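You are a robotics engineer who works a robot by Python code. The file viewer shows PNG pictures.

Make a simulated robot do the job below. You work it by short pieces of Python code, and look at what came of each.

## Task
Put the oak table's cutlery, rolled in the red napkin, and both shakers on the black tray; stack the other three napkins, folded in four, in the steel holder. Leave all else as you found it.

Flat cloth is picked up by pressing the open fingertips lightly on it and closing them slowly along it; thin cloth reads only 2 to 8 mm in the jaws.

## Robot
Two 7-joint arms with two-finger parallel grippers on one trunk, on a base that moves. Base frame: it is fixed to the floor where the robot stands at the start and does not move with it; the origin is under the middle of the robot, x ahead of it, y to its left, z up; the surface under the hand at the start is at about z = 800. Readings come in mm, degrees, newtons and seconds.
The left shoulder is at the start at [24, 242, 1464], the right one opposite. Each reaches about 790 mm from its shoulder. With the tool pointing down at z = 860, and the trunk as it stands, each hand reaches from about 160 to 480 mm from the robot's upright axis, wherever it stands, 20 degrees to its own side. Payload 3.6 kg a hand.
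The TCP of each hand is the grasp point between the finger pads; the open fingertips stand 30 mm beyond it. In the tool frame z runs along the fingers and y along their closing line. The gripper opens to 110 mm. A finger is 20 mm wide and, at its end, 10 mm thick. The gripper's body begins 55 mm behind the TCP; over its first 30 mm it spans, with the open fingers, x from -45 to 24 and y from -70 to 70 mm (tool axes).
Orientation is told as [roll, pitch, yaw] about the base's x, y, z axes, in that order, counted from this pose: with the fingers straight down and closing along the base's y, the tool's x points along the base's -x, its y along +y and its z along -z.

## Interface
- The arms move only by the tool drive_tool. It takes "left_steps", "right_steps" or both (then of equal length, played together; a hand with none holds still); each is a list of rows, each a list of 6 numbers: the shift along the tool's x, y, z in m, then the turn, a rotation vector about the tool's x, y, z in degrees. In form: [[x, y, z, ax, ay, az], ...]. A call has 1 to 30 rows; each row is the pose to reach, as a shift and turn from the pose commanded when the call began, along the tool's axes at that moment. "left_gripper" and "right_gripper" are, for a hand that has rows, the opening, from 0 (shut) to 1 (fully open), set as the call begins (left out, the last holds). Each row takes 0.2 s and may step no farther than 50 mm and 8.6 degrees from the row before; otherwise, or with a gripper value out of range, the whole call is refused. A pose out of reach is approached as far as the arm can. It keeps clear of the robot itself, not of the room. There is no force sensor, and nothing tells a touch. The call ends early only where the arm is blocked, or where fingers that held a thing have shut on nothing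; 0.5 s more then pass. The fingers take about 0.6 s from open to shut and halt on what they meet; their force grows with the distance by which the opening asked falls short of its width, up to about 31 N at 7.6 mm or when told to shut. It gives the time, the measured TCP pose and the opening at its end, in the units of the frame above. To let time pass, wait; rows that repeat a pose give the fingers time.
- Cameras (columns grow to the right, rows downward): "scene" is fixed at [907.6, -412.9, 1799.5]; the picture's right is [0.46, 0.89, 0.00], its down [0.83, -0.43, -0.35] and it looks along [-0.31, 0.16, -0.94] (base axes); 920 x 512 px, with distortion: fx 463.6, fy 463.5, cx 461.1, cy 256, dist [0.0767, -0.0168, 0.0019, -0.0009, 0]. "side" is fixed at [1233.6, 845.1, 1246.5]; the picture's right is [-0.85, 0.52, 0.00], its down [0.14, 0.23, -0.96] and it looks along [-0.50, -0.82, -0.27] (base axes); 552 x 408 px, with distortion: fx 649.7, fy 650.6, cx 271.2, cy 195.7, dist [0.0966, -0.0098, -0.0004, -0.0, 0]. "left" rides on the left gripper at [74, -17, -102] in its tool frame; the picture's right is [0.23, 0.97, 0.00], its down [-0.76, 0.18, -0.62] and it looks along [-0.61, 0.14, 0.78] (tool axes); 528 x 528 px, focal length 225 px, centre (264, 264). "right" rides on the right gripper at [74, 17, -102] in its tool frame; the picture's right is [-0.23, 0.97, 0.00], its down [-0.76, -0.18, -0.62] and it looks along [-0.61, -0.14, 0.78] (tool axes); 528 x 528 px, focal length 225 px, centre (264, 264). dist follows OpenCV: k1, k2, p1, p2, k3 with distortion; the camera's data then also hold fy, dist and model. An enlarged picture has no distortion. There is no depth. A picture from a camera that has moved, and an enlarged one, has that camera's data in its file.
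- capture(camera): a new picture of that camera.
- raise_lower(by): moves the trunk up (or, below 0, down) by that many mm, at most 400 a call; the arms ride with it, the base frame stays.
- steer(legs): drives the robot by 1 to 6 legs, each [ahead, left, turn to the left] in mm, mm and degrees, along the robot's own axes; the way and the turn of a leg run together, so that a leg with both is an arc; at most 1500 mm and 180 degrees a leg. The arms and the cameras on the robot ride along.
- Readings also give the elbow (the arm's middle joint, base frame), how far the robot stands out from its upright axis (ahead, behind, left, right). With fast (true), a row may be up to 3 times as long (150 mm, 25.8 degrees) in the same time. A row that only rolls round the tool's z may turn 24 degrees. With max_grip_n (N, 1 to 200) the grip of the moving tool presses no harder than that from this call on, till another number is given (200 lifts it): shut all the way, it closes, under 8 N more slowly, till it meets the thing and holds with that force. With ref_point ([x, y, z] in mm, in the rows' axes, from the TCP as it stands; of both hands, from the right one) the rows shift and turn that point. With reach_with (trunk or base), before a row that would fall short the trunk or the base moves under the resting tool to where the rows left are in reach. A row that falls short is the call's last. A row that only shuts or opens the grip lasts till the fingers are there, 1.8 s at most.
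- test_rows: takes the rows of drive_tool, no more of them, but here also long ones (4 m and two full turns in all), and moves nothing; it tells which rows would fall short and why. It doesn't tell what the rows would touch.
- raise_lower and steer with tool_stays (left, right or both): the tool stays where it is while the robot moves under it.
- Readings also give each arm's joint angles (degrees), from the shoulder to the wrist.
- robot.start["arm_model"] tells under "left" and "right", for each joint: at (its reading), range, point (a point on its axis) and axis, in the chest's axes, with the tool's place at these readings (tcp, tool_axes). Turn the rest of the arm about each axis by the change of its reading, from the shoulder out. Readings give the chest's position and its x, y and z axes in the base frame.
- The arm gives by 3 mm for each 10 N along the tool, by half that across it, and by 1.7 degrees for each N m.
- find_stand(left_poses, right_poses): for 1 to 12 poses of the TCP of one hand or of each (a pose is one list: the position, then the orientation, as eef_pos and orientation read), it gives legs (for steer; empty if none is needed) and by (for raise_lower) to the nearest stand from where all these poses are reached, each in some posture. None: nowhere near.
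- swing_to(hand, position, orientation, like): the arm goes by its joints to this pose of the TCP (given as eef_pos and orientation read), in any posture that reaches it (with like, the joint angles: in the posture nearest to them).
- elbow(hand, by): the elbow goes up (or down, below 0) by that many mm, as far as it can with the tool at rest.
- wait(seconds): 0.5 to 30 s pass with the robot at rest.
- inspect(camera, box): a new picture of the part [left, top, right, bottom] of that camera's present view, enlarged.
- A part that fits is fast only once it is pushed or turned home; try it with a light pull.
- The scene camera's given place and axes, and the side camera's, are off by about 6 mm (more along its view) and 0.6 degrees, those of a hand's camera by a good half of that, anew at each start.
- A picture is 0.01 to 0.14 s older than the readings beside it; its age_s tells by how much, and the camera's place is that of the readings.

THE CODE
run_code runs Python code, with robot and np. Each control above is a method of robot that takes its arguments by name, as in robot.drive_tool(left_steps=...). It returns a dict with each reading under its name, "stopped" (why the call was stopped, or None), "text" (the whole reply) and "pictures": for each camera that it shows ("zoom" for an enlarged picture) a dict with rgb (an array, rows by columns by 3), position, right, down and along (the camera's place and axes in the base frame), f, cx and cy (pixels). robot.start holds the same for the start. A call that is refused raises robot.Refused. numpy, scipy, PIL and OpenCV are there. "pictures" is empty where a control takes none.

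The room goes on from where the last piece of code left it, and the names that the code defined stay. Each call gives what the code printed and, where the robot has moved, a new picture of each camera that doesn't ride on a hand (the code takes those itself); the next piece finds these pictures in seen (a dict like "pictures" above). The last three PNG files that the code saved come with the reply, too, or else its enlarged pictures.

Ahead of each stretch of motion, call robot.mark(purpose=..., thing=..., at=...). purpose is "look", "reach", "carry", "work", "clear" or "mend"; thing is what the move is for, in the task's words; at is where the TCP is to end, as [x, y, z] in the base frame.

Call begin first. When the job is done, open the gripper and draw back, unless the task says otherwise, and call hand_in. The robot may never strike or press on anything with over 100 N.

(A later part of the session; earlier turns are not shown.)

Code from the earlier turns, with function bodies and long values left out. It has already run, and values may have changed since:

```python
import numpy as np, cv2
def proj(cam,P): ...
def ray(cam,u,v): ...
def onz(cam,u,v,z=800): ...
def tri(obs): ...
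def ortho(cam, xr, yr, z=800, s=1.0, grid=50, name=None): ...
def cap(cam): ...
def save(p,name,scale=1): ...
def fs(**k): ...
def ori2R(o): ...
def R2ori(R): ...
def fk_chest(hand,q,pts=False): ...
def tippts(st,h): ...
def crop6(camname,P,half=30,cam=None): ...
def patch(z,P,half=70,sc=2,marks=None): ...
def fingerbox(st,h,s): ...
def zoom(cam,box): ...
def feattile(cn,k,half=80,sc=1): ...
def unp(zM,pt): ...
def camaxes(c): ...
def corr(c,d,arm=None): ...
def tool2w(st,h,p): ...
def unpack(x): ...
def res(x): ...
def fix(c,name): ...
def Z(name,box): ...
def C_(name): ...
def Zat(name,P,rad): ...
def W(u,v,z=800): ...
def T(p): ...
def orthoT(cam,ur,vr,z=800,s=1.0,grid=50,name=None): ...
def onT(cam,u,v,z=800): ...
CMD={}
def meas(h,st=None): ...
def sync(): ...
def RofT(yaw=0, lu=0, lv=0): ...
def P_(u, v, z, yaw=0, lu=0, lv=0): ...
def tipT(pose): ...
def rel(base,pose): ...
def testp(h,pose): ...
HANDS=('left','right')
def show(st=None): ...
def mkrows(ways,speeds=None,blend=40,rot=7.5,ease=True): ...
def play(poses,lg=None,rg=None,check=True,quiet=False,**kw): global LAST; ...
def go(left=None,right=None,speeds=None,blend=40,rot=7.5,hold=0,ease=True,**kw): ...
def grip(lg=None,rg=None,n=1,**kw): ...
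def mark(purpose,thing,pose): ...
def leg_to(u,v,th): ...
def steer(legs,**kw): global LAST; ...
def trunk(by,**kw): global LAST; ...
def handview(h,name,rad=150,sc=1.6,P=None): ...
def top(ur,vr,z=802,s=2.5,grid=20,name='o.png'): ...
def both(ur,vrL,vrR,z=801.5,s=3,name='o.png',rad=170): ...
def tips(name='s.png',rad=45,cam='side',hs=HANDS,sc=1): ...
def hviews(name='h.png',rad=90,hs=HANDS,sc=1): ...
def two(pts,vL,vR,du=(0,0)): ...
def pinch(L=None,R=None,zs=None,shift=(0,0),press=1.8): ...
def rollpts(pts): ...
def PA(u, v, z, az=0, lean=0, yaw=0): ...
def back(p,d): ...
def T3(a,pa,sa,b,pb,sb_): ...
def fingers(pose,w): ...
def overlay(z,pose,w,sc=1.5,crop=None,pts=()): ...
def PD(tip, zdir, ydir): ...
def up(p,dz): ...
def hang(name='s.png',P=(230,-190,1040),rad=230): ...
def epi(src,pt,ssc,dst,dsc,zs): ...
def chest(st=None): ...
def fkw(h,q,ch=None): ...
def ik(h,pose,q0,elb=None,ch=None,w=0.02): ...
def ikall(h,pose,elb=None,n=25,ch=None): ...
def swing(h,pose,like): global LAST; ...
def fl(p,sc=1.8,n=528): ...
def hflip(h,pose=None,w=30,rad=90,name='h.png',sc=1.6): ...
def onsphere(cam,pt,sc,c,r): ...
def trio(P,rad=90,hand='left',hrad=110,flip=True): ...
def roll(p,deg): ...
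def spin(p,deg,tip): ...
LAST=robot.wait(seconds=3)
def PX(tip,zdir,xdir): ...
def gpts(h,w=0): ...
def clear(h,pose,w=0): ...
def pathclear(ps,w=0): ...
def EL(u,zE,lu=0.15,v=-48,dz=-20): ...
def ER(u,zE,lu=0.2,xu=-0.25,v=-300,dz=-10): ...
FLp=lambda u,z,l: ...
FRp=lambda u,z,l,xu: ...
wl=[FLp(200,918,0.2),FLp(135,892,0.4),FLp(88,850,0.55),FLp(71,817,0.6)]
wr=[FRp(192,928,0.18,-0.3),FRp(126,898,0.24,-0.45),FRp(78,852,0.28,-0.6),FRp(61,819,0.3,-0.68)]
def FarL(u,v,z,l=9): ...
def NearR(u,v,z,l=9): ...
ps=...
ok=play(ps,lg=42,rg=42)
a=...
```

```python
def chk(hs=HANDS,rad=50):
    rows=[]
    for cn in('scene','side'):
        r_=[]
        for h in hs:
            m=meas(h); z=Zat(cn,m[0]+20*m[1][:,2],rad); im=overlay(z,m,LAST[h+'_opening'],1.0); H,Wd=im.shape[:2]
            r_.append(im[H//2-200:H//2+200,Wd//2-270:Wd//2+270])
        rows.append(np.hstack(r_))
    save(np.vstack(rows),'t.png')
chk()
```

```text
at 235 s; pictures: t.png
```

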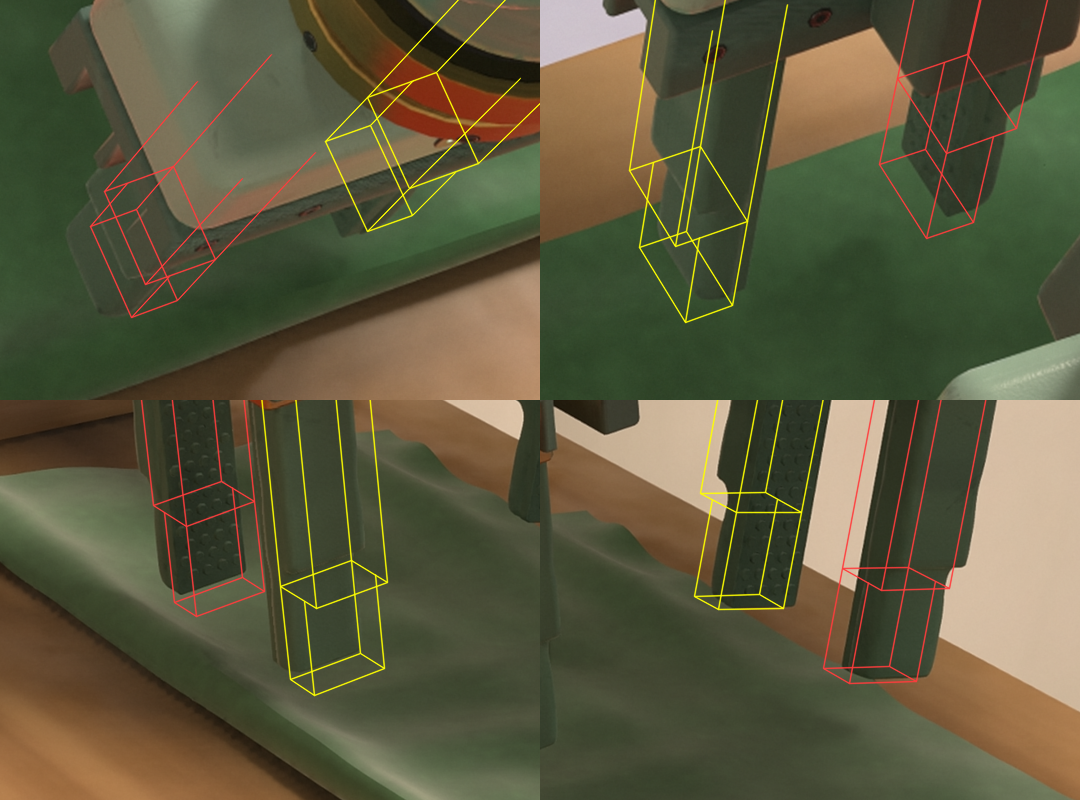

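```python
go(left=[FarL(165,-171,799.5)],right=[NearR(69,-180.5,799.5)],speeds=9,hold=1)
dz=[tipT(meas(h))[2]-tipT(CMD[h])[2] for h in HANDS]; print(dz)
if min(dz)>1.0:
    grip(lg=0,rg=0,n=1,max_grip_n=14)
    grip(lg=0,rg=0,n=1,max_grip_n=200)
    a=Zat('side',W(115,-175,830),90); save(a,'s.png',1.6); hviews(rad=110)
```

```text
t 236.5 stopped None
left tip [ 165.3 -170.6  801.6] cmd [ 165.  -171.   799.5] ori [-0.1, -9.3, 174.3] open 41.9 elb [  14.   41. 1079.] q [43.1, 11.0, -66.5, 70.9, 81.9, -106.8, -94.1]
right tip [  68.9 -180.6  801.9] cmd [  69.  -180.5  799.5] ori [-0.3, -8.8, -5.9] open 41.9 elb [ -27. -461. 1045.] q [34.1, 2.6, -81.4, 87.4, 56.5, -107.7, 114.8]
base [-233. -235.] 0.4 chest [-213. -235. 1312.] bow 3.3 [-425.0, 338.0]
[np.float64(2.094373599800633), np.float64(2.353554948307533)]
t 239.0 stopped None
left tip [ 164.8 -171.4  801.5] cmd [ 165.  -171.   799.5] ori [0.2, -8.9, 174.1] open 9.2 elb [  13.   43. 1078.] q [42.8, 11.4, -66.6, 71.7, 81.5, -106.4, -94.1]
right tip [  69.8 -180.2  802.1] cmd [  69.  -180.5  799.5] ori [0.0, -9.2, -5.6] open 1.9 elb [ -28. -462. 1044.] q [34.0, 2.7, -81.5, 87.6, 55.9, -107.4, 114.5]
base [-233. -235.] 0.4 chest [-213. -235. 1312.] bow 3.3 [-425.0, 338.0]
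t 239.8 stopped None
left tip [ 164.  -171.7  802. ] cmd [ 165.  -171.   799.5] ori [0.2, -9.6, 174.2] open 2.4 elb [  14.   42. 1079.] q [43.0, 11.1, -66.5, 71.1, 82.3, -106.9, -94.1]
right tip [  70.  -180.2  802.1] cmd [  69.  -180.5  799.5] ori [-0.1, -9.3, -5.6] open 1.9 elb [ -28. -462. 1044.] q [34.1, 2.7, -81.5, 87.6, 55.8, -107.4, 114.5]
base [-233. -235.] 0.4 chest [-213. -235. 1312.] bow 3.3 [-425.0, 338.0]
at 240 s; pictures: scene, side, s.png, h.png
```

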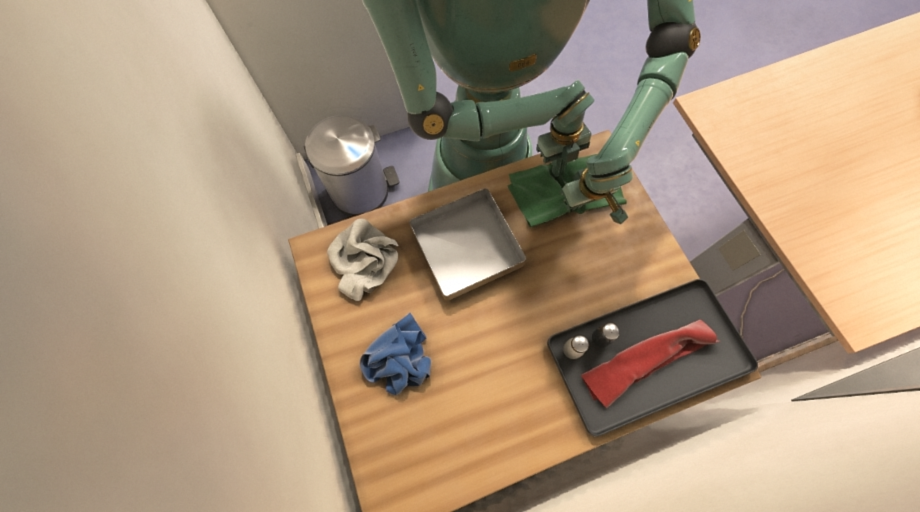

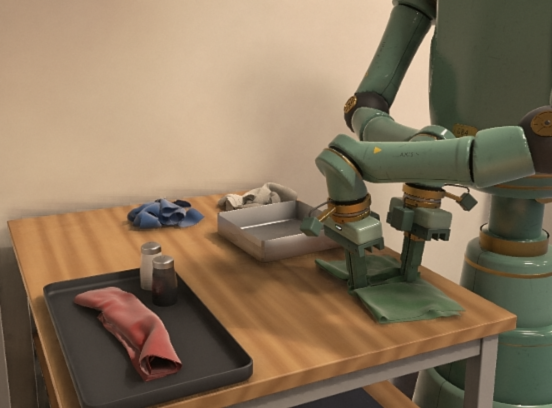

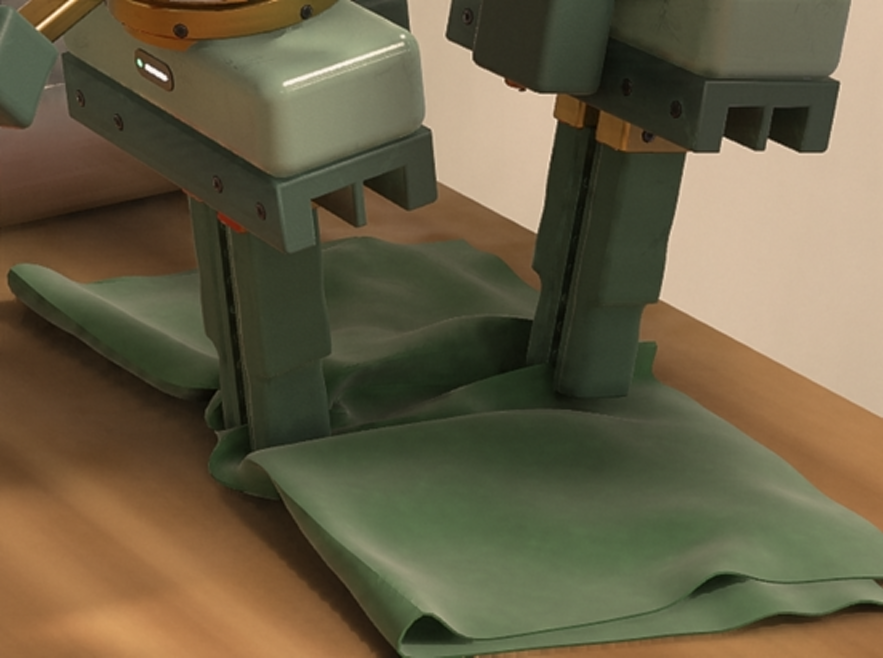

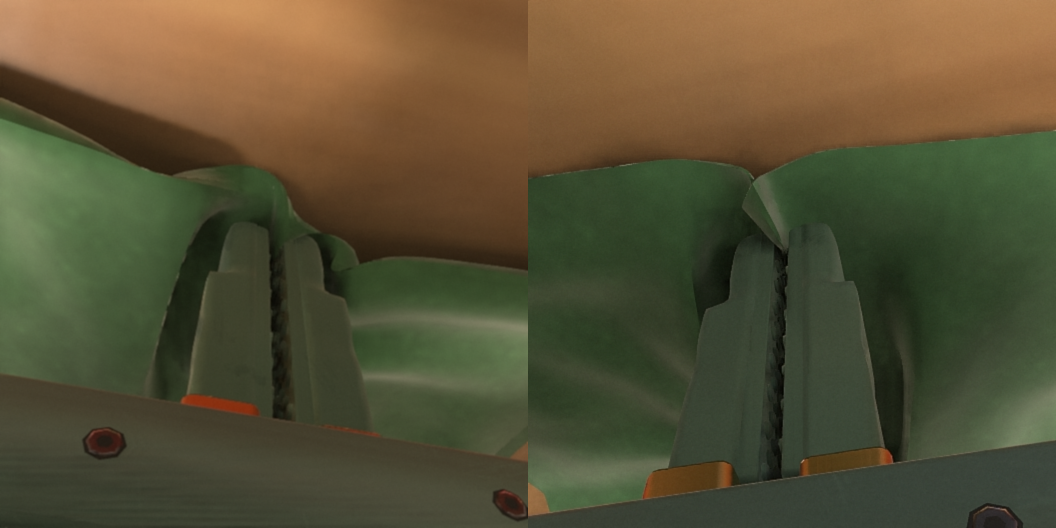

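```python
zz=top((10,220),(-350,-5),z=804,s=2.8)
a=Zat('side',W(115,-130,820),140); save(a,'s.png',1.8)
```

```text
at 240 s; pictures: o.png, s.png
```

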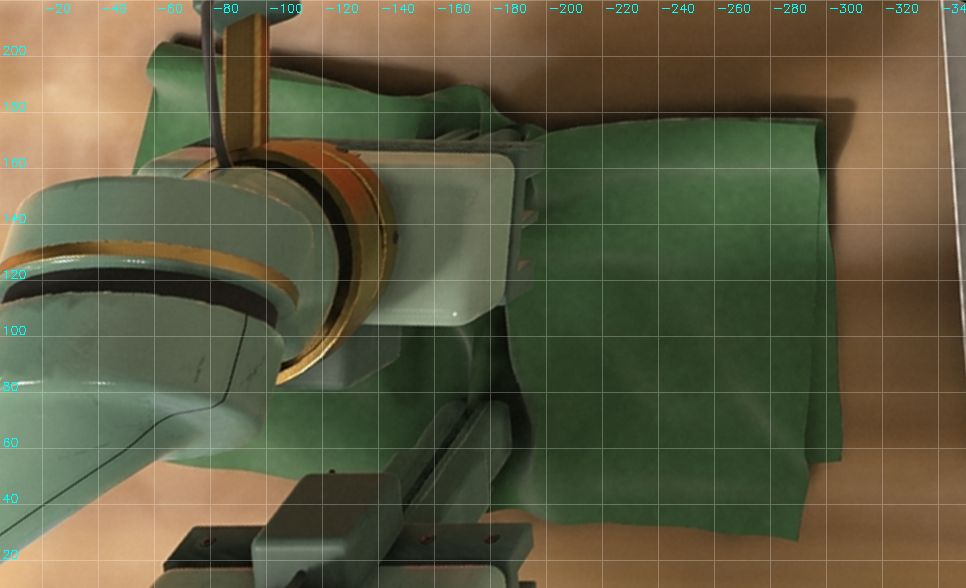

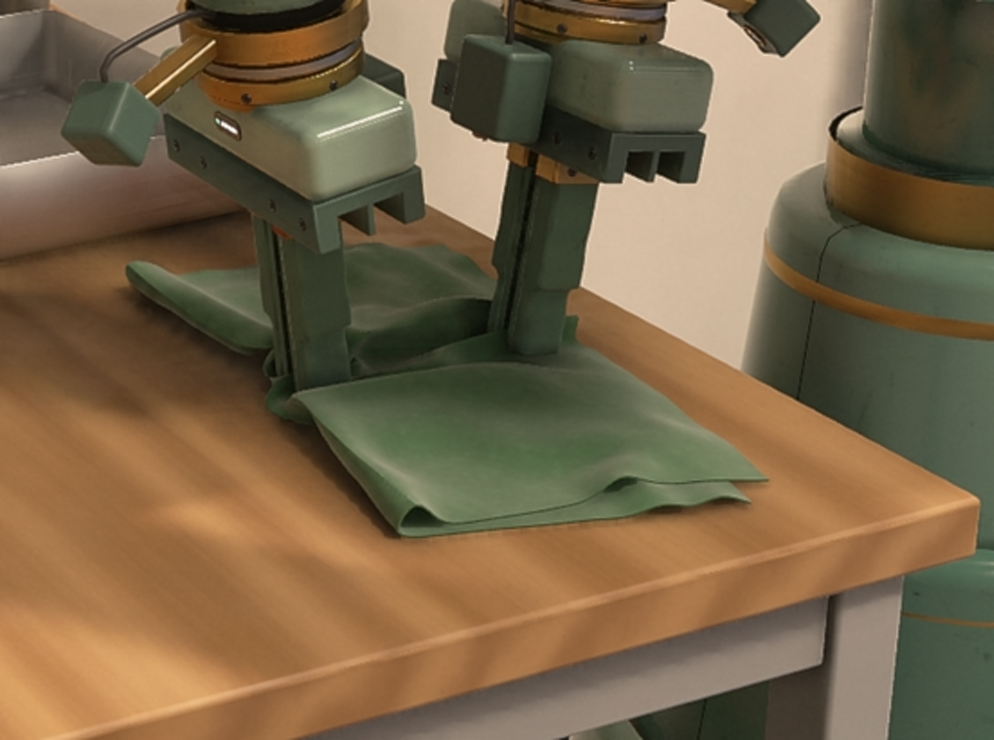

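```python
import inspect as _i
show()
```

```text
t 239.8 stopped None
left tip [ 164.  -171.7  802. ] cmd [ 165.  -171.   799.5] ori [0.2, -9.6, 174.2] open 2.4 elb [  14.   42. 1079.] q [43.0, 11.1, -66.5, 71.1, 82.3, -106.9, -94.1]
right tip [  70.  -180.2  802.1] cmd [  69.  -180.5  799.5] ori [-0.1, -9.3, -5.6] open 1.9 elb [ -28. -462. 1044.] q [34.1, 2.7, -81.5, 87.6, 55.8, -107.4, 114.5]
base [-233. -235.] 0.4 chest [-213. -235. 1312.] bow 3.3 [-425.0, 338.0]
at 240 s; pictures: none, as the robot has not moved
```

```python
top((0,260),(-360,10),s=2.5,name='o.png')
z=Zat('side',W(115,-175,805),75); save(z,'s.png',1.6)
save(np.hstack([C_('left')['rgb'],C_('right')['rgb']]),'h.png',1.5)
```

```text
at 240 s; pictures: o.png, s.png, h.png
```

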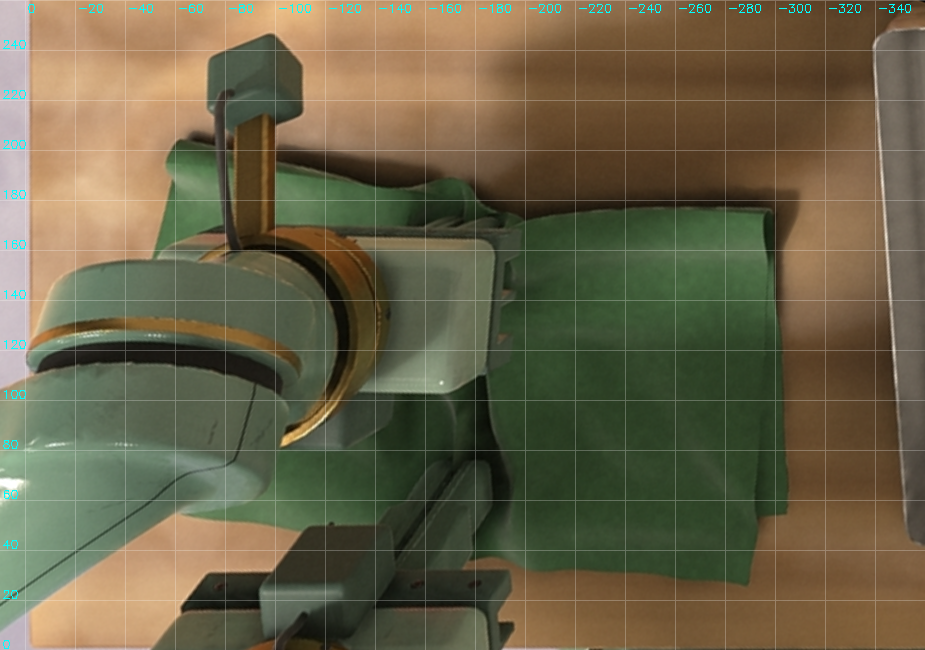

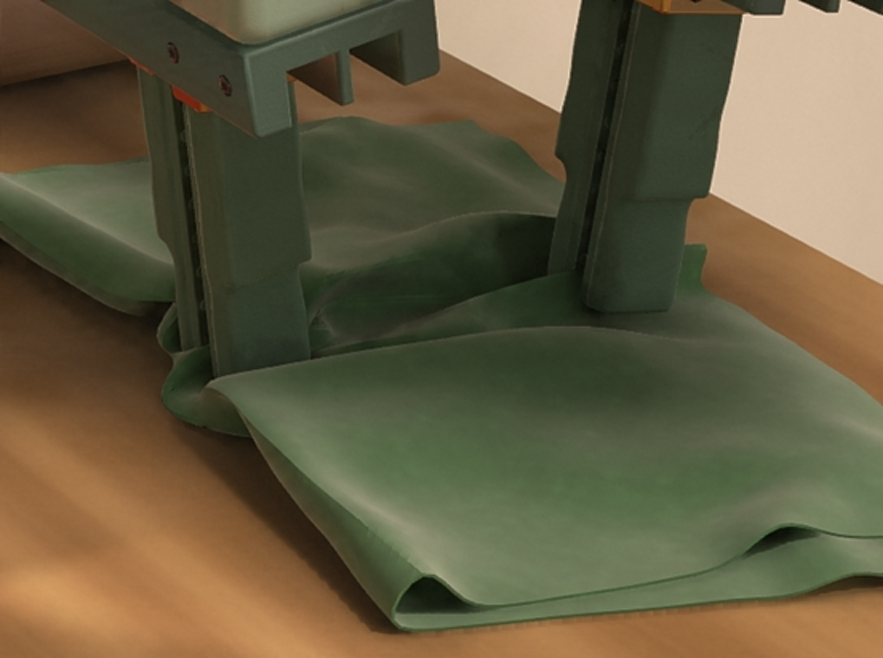

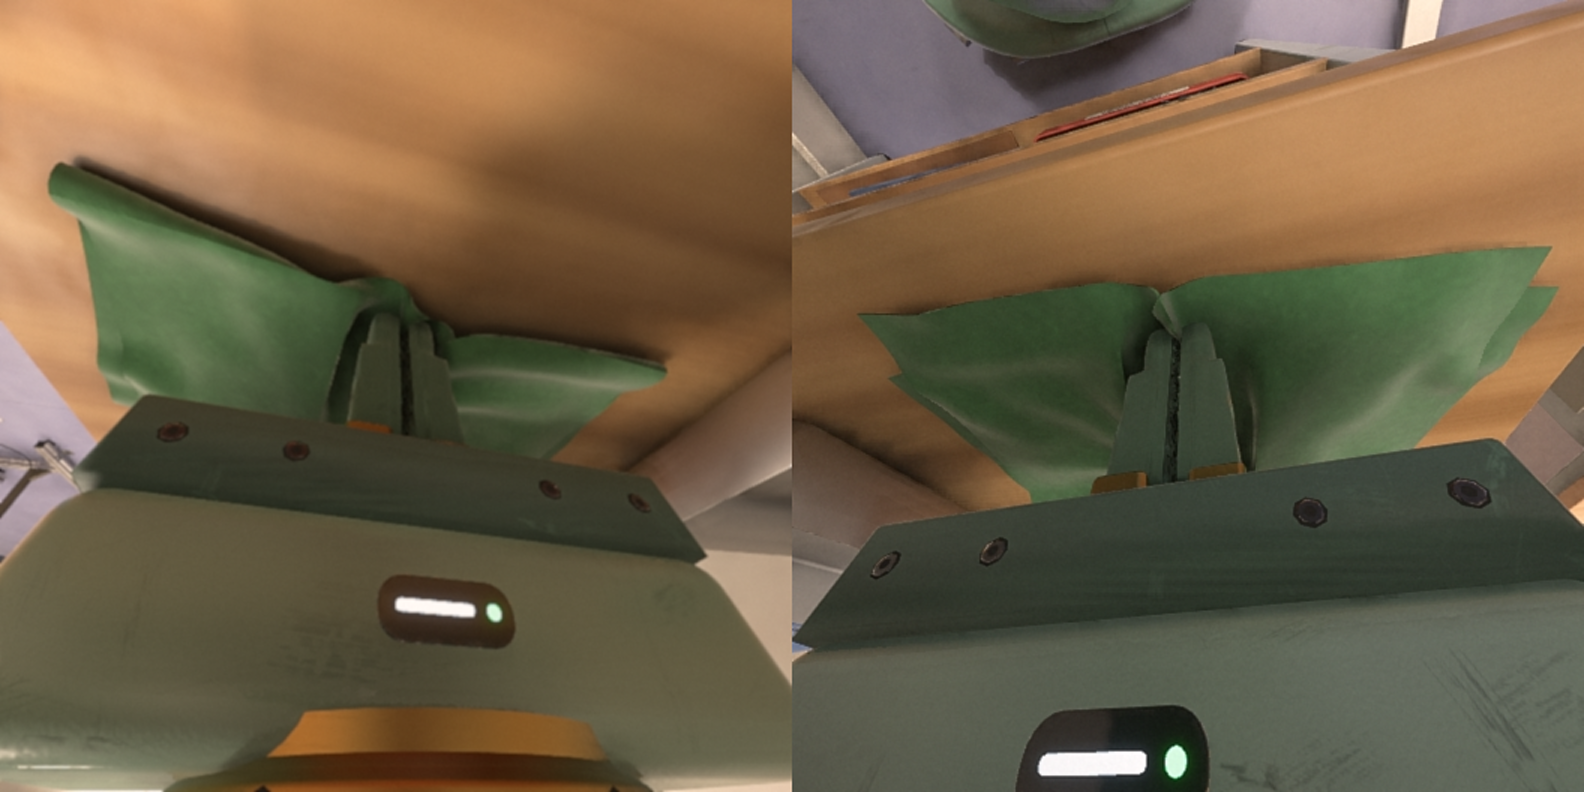

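```python
c=C_('right'); u,v=proj(c,W(60,-178,802)); zc=Z('right',[0,u*0+120,528,400])
a=orthoT(zc,(0,140),(-330,-20),z=802,s=4,grid=10,name='h.png')
c=C_('left'); zc=Z('left',[0,80,528,400])
a=orthoT(zc,(90,230),(-330,-20),z=803,s=4,grid=10,name='o.png')
handview('right','s.png',rad=50,sc=1.6)
```

```text
at 240 s; pictures: h.png, o.png, s.png
```

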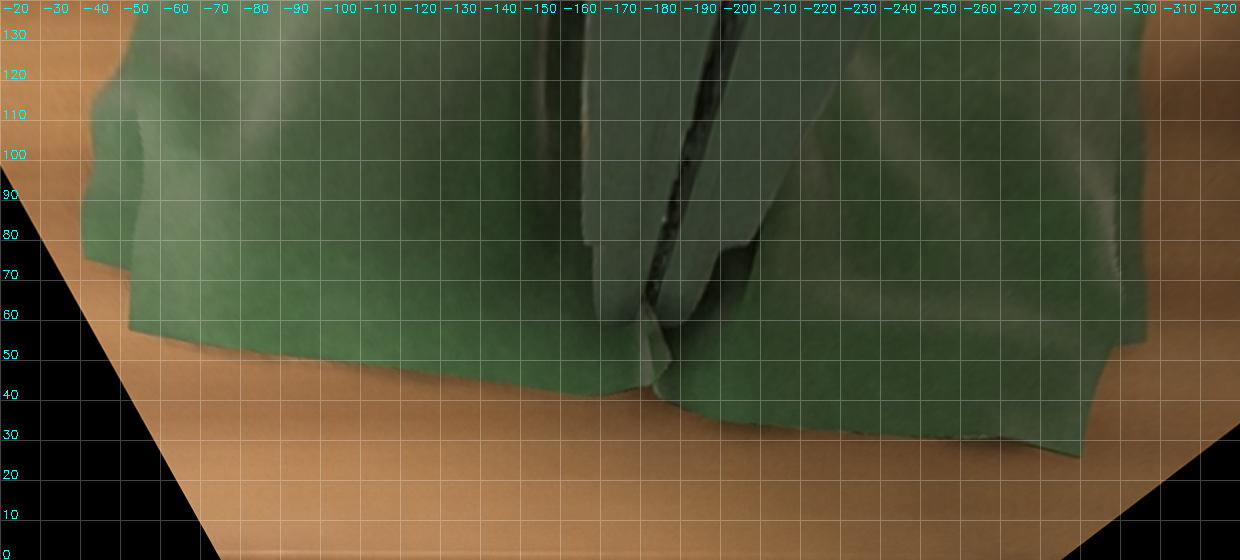

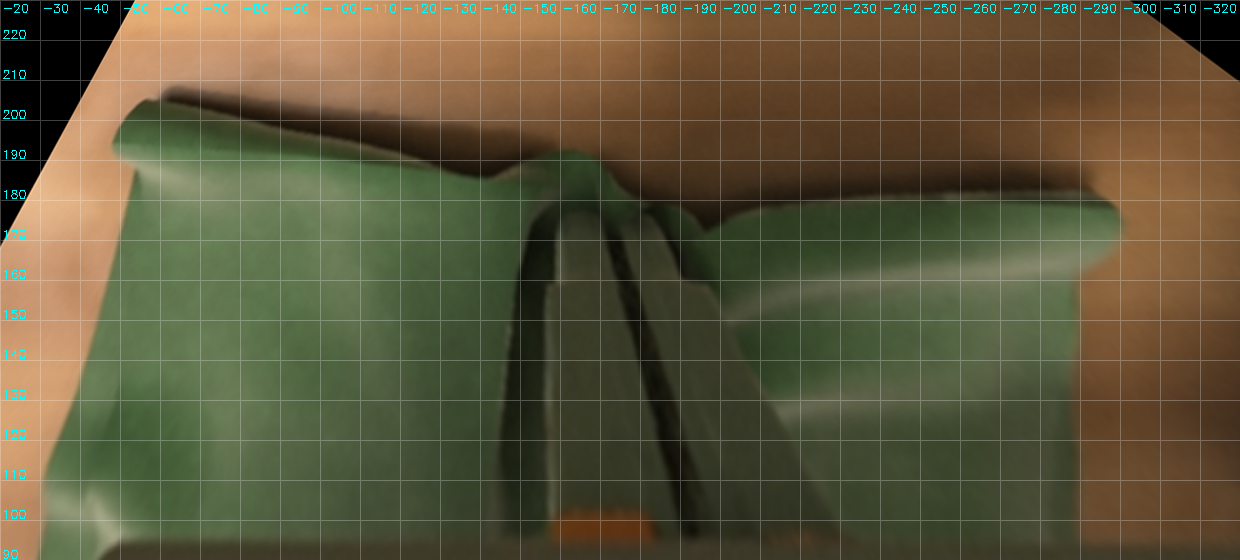

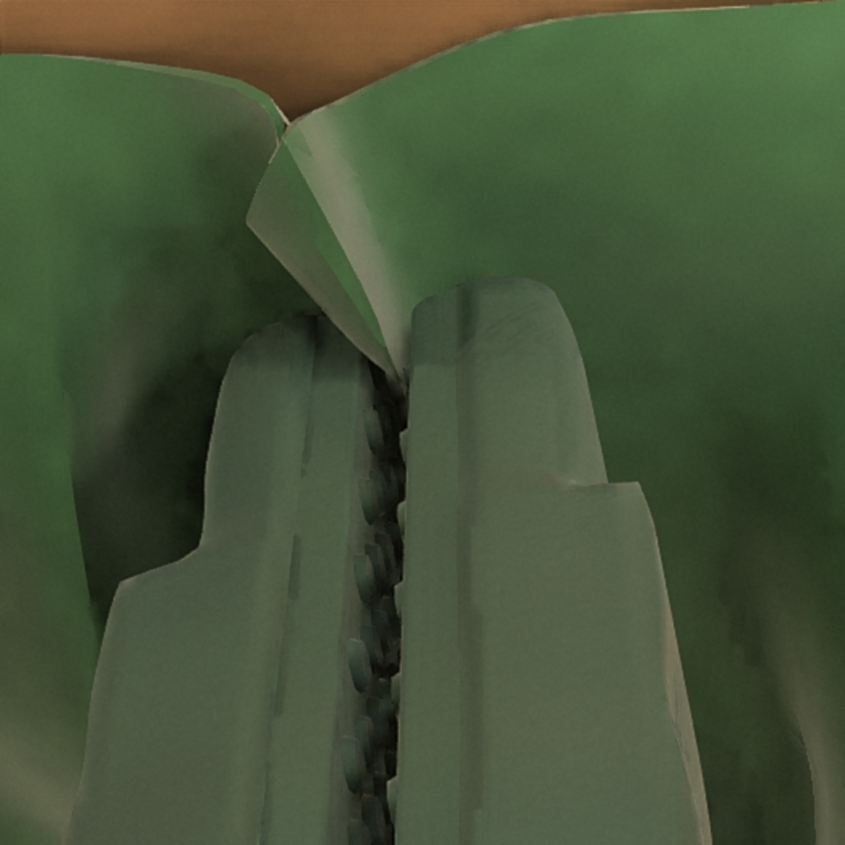

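```python
pl=FarL(193,-171,808); pr=NearR(99,-180.5,808)
mark('mend','green napkin',pr)
go(left=[FarL(167,-171,807),pl],right=[NearR(71,-180.5,807),pr],speeds=[8,12],blend=4)
c=C_('right'); zc=Z('right',[0,120,528,400])
a=orthoT(zc,(20,160),(-330,-20),z=802,s=4,grid=10,name='h.png')
c=C_('left'); zc=Z('left',[0,80,528,400])
a=orthoT(zc,(110,240),(-330,-20),z=803,s=4,grid=10,name='o.png')
z=Zat('side',W(135,-175,805),85); save(z,'s.png',1.6)
```

```text
t 241.3 stopped None
left tip [ 192.8 -170.4  807.8] cmd [ 193. -171.  808.] ori [0.1, -9.4, 174.2] open 2.2 elb [  27.   28. 1090.] q [46.1, 8.5, -65.2, 64.1, 82.6, -106.0, -98.5]
right tip [  99.6 -180.3  808.2] cmd [  99.  -180.5  808. ] ori [0.0, -9.1, -5.7] open 1.9 elb [ -15. -457. 1053.] q [36.6, 1.9, -79.2, 84.3, 57.6, -106.0, 110.7]
base [-233. -235.] 0.4 chest [-212. -235. 1312.] bow 3.3 [-425.0, 338.0]
at 241 s; pictures: scene, side, h.png, o.png, s.png
```

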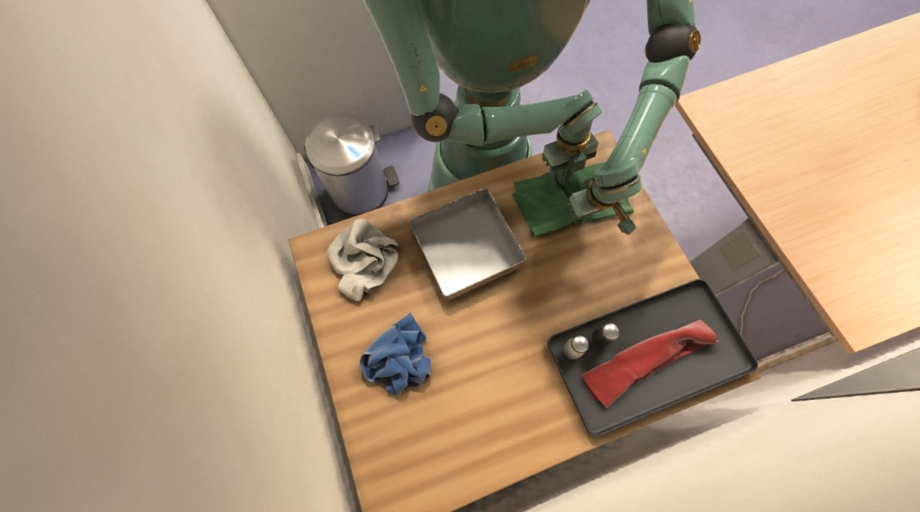

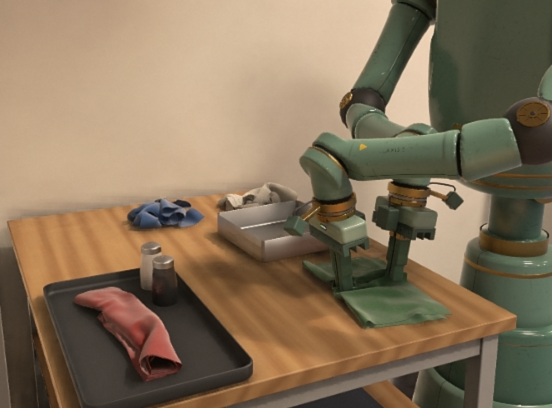

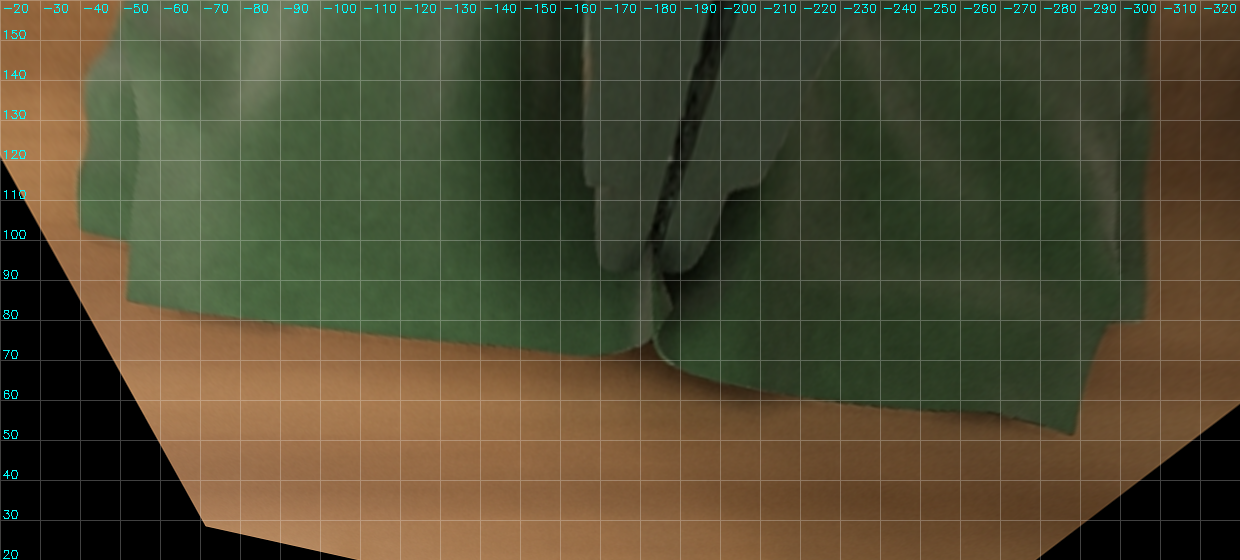

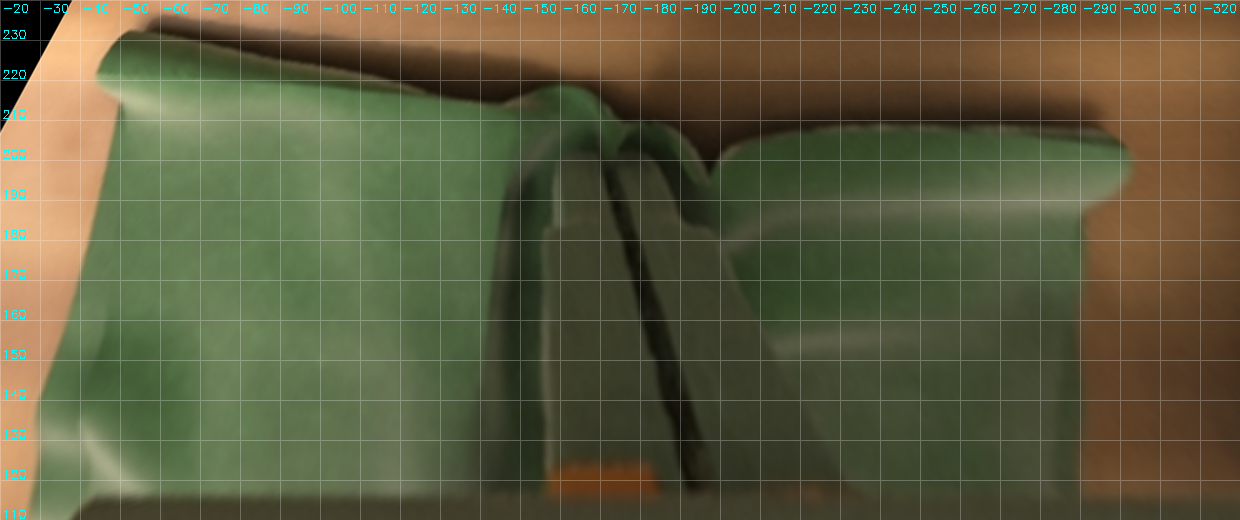

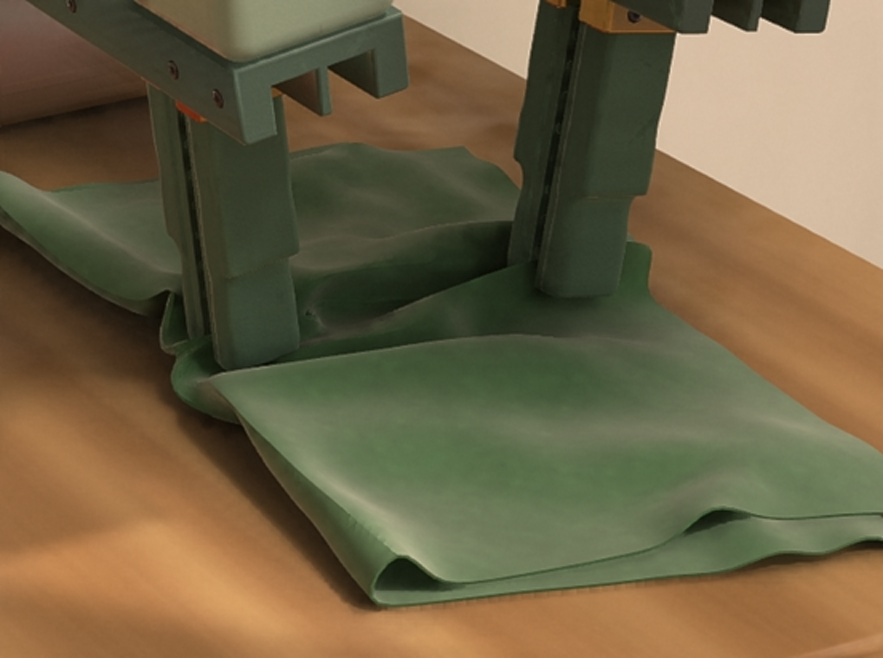

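```python
pl=FarL(193,-171,800.3,6); pr=NearR(99,-180.5,800,10)
mark('mend','green napkin',pr)
go(left=[pl],right=[pr],speeds=[6],quiet=True)
for w in (16,32,47):
    grip(lg=w,rg=w,n=1,quiet=True)
show()
def views3(u0=20):
    zc=Z('right',[0,120,528,400]); orthoT(zc,(u0,u0+140),(-340,-10),z=802,s=4,grid=10,name='h.png')
    zc=Z('left',[0,80,528,400]); orthoT(zc,(u0+100,u0+240),(-340,-10),z=803,s=4,grid=10,name='o.png')
    z=Zat('side',W(u0+115,-175,805),85); save(z,'s.png',1.6)
views3()
```

```text
t 244.1 stopped None
left tip [ 193.  -171.1  801.3] cmd [ 193.  -171.   800.3] ori [-0.1, -6.0, 174.1] open 46.7 elb [  22.   33. 1085.] q [44.8, 9.5, -66.3, 66.8, 78.2, -102.9, -98.0]
right tip [  98.7 -179.5  802.5] cmd [  99.  -180.5  800. ] ori [-0.1, -9.9, -5.6] open 47.0 elb [ -18. -456. 1051.] q [36.2, 1.7, -79.9, 83.4, 55.7, -104.6, 110.4]
base [-233. -235.] 0.4 chest [-212. -235. 1312.] bow 3.3 [-425.0, 338.0]
at 244 s; pictures: scene, side, h.png, o.png, s.png
```

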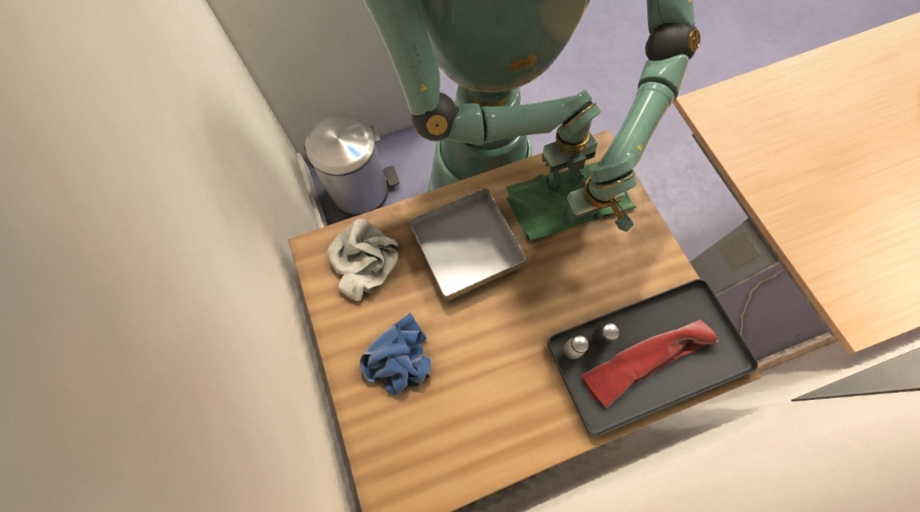

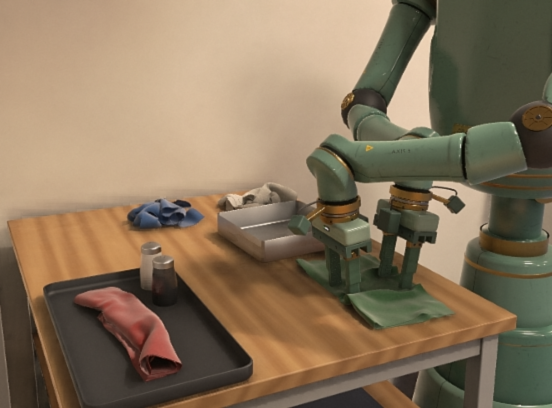

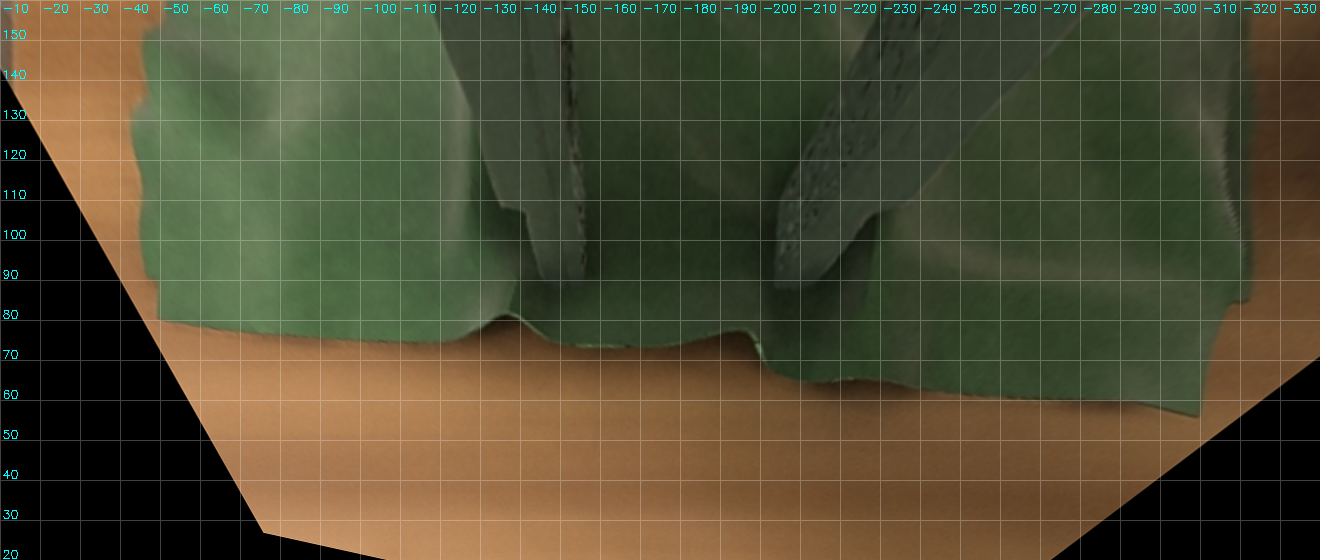

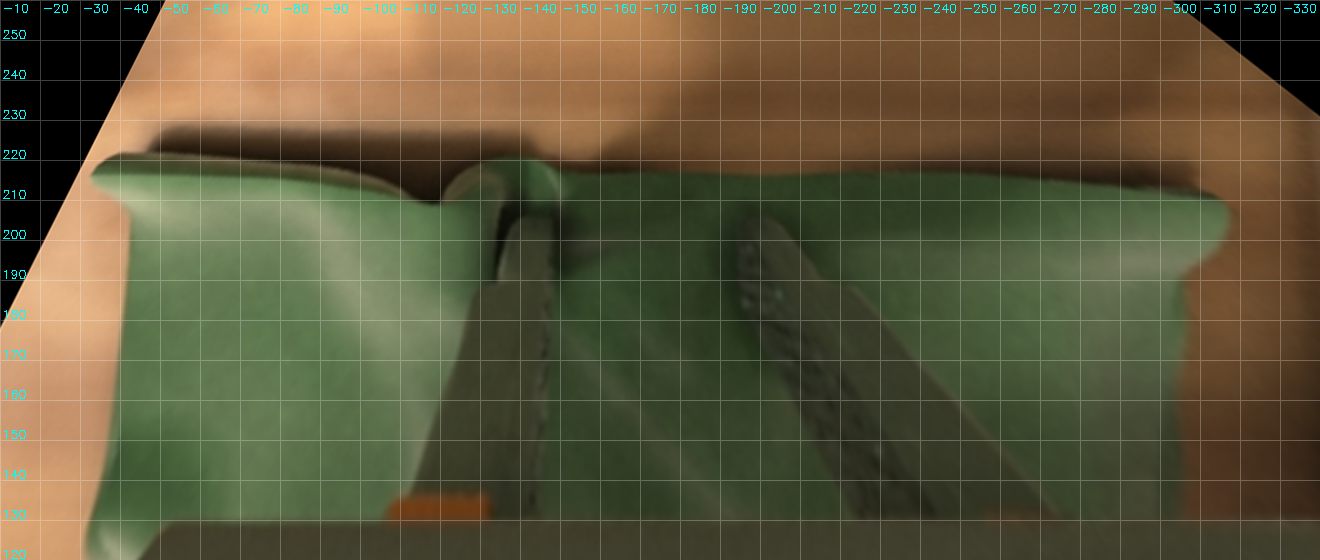

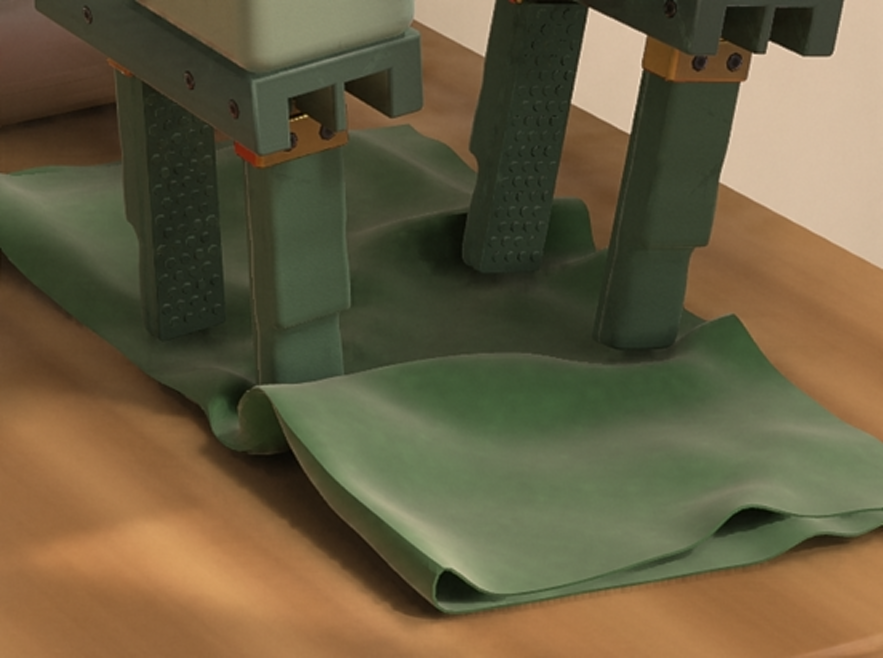

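```python
pl0=CMD['left']
pl=FarL(217,-171,800.3,6); pr=NearR(131,-180.5,800.3,10)
mark('mend','green napkin',pr)
go(left=[pl0,pl0,pl0,pl],right=[NearR(101,-180.5,806,10),NearR(106,-180.5,806,10),NearR(107,-180.5,800.3,10),pr],speeds=[7,7,6,7],blend=[3,3,0])
views3(40)
```

```text
t 245.9 stopped None
left tip [ 216.3 -170.7  801.6] cmd [ 217.  -171.   800.3] ori [-0.2, -5.9, 174.2] open 46.7 elb [  32.   17. 1094.] q [47.3, 6.5, -65.3, 58.9, 77.8, -100.7, -103.0]
right tip [ 130.6 -180.1  802.8] cmd [ 131.  -180.5  800.3] ori [-0.3, -9.7, -5.7] open 47.5 elb [  -5. -448. 1061.] q [38.9, 0.2, -77.9, 77.5, 56.7, -101.2, 105.1]
base [-233. -235.] 0.4 chest [-213. -235. 1312.] bow 3.3 [-425.0, 338.0]
at 246 s; pictures: scene, side, h.png, o.png, s.png
```

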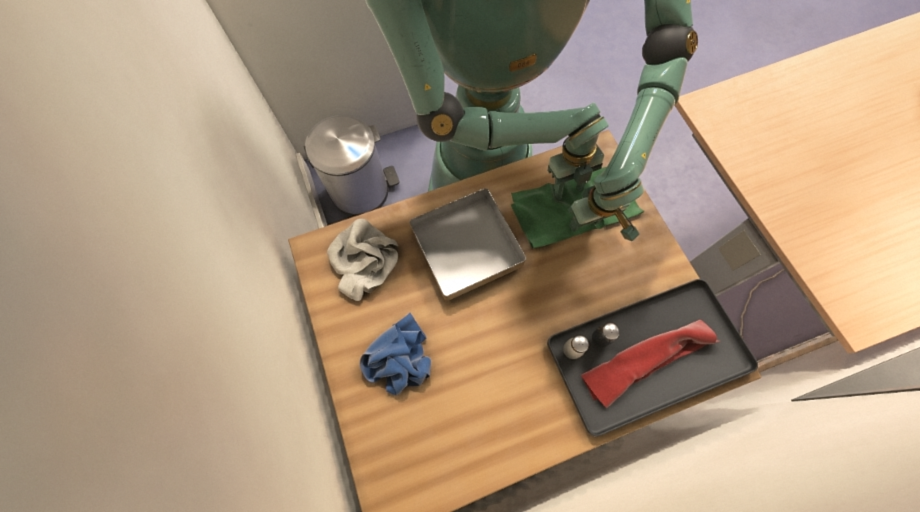

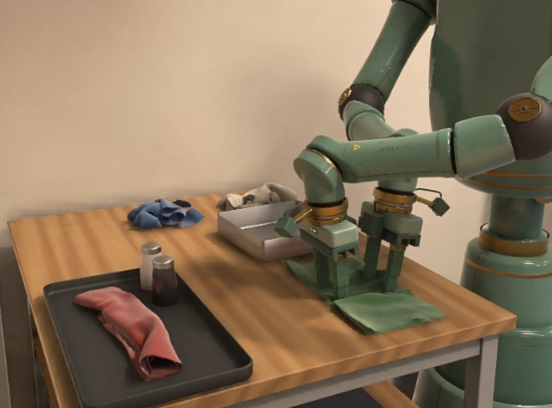

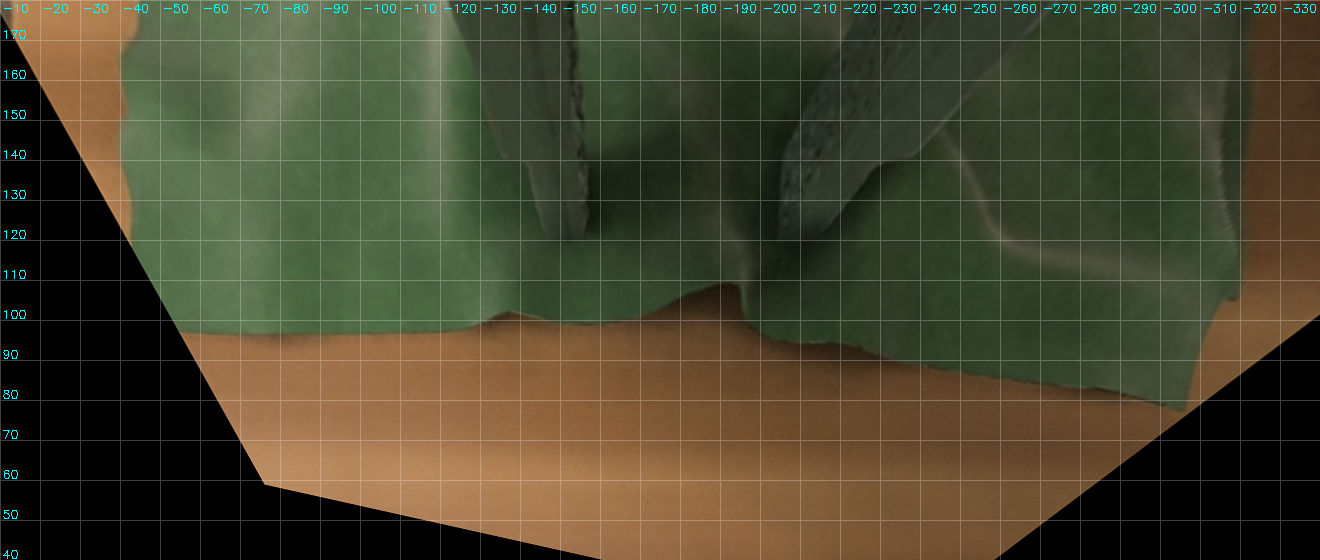

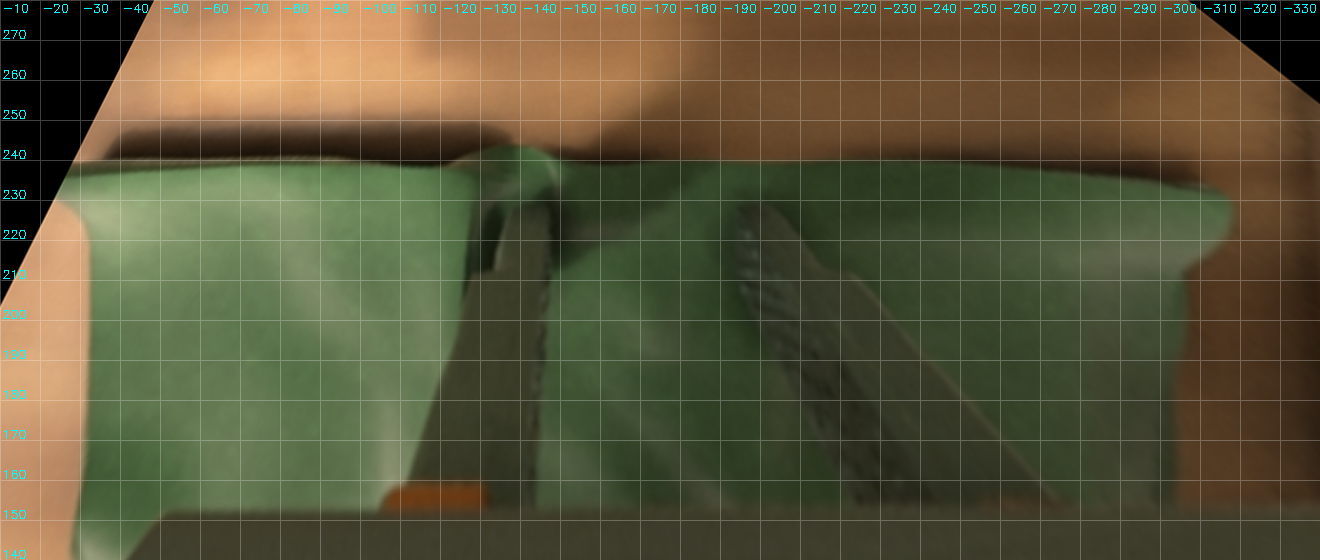

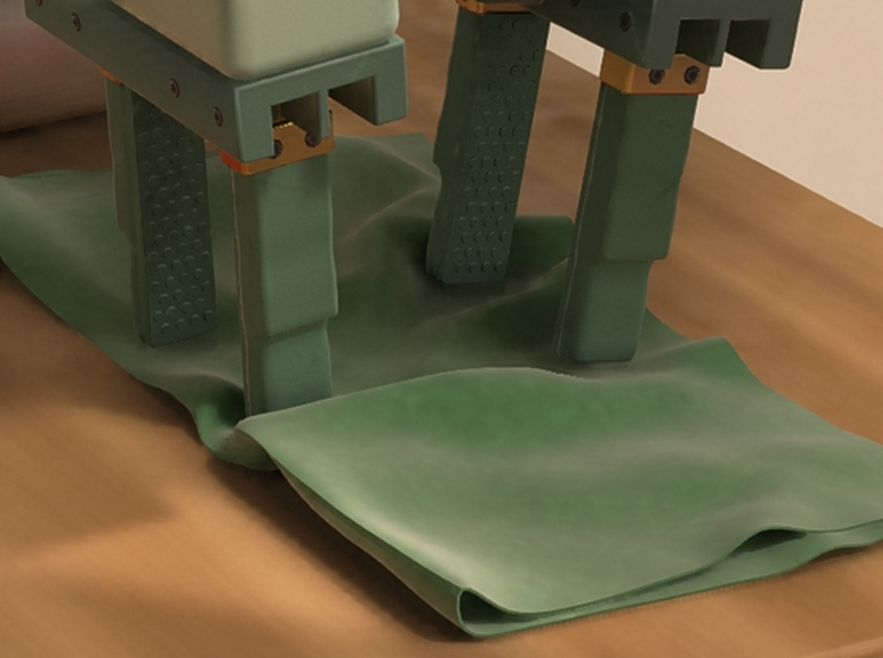

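```python
pl=FarL(217,-169,815,7); pr=NearR(133,-180,815,9)
mark('mend','green napkin',pr)
go(left=[pl],right=[pr],speeds=[10],quiet=True)
show(); views3(50)
```

```text
t 246.8 stopped None
left tip [ 217.  -168.4  814.6] cmd [ 217. -169.  815.] ori [-0.2, -7.0, 174.2] open 47.0 elb [  36.   21. 1098.] q [48.1, 7.3, -64.7, 60.9, 80.8, -104.3, -101.1]
right tip [ 133.4 -180.2  814.6] cmd [ 133. -180.  815.] ori [0.0, -9.2, -5.8] open 47.2 elb [   1. -451. 1065.] q [40.3, 0.8, -77.9, 79.4, 59.6, -103.3, 106.6]
base [-233. -235.] 0.4 chest [-212. -235. 1312.] bow 3.3 [-425.0, 338.0]
at 247 s; pictures: scene, side, h.png, o.png, s.png
```

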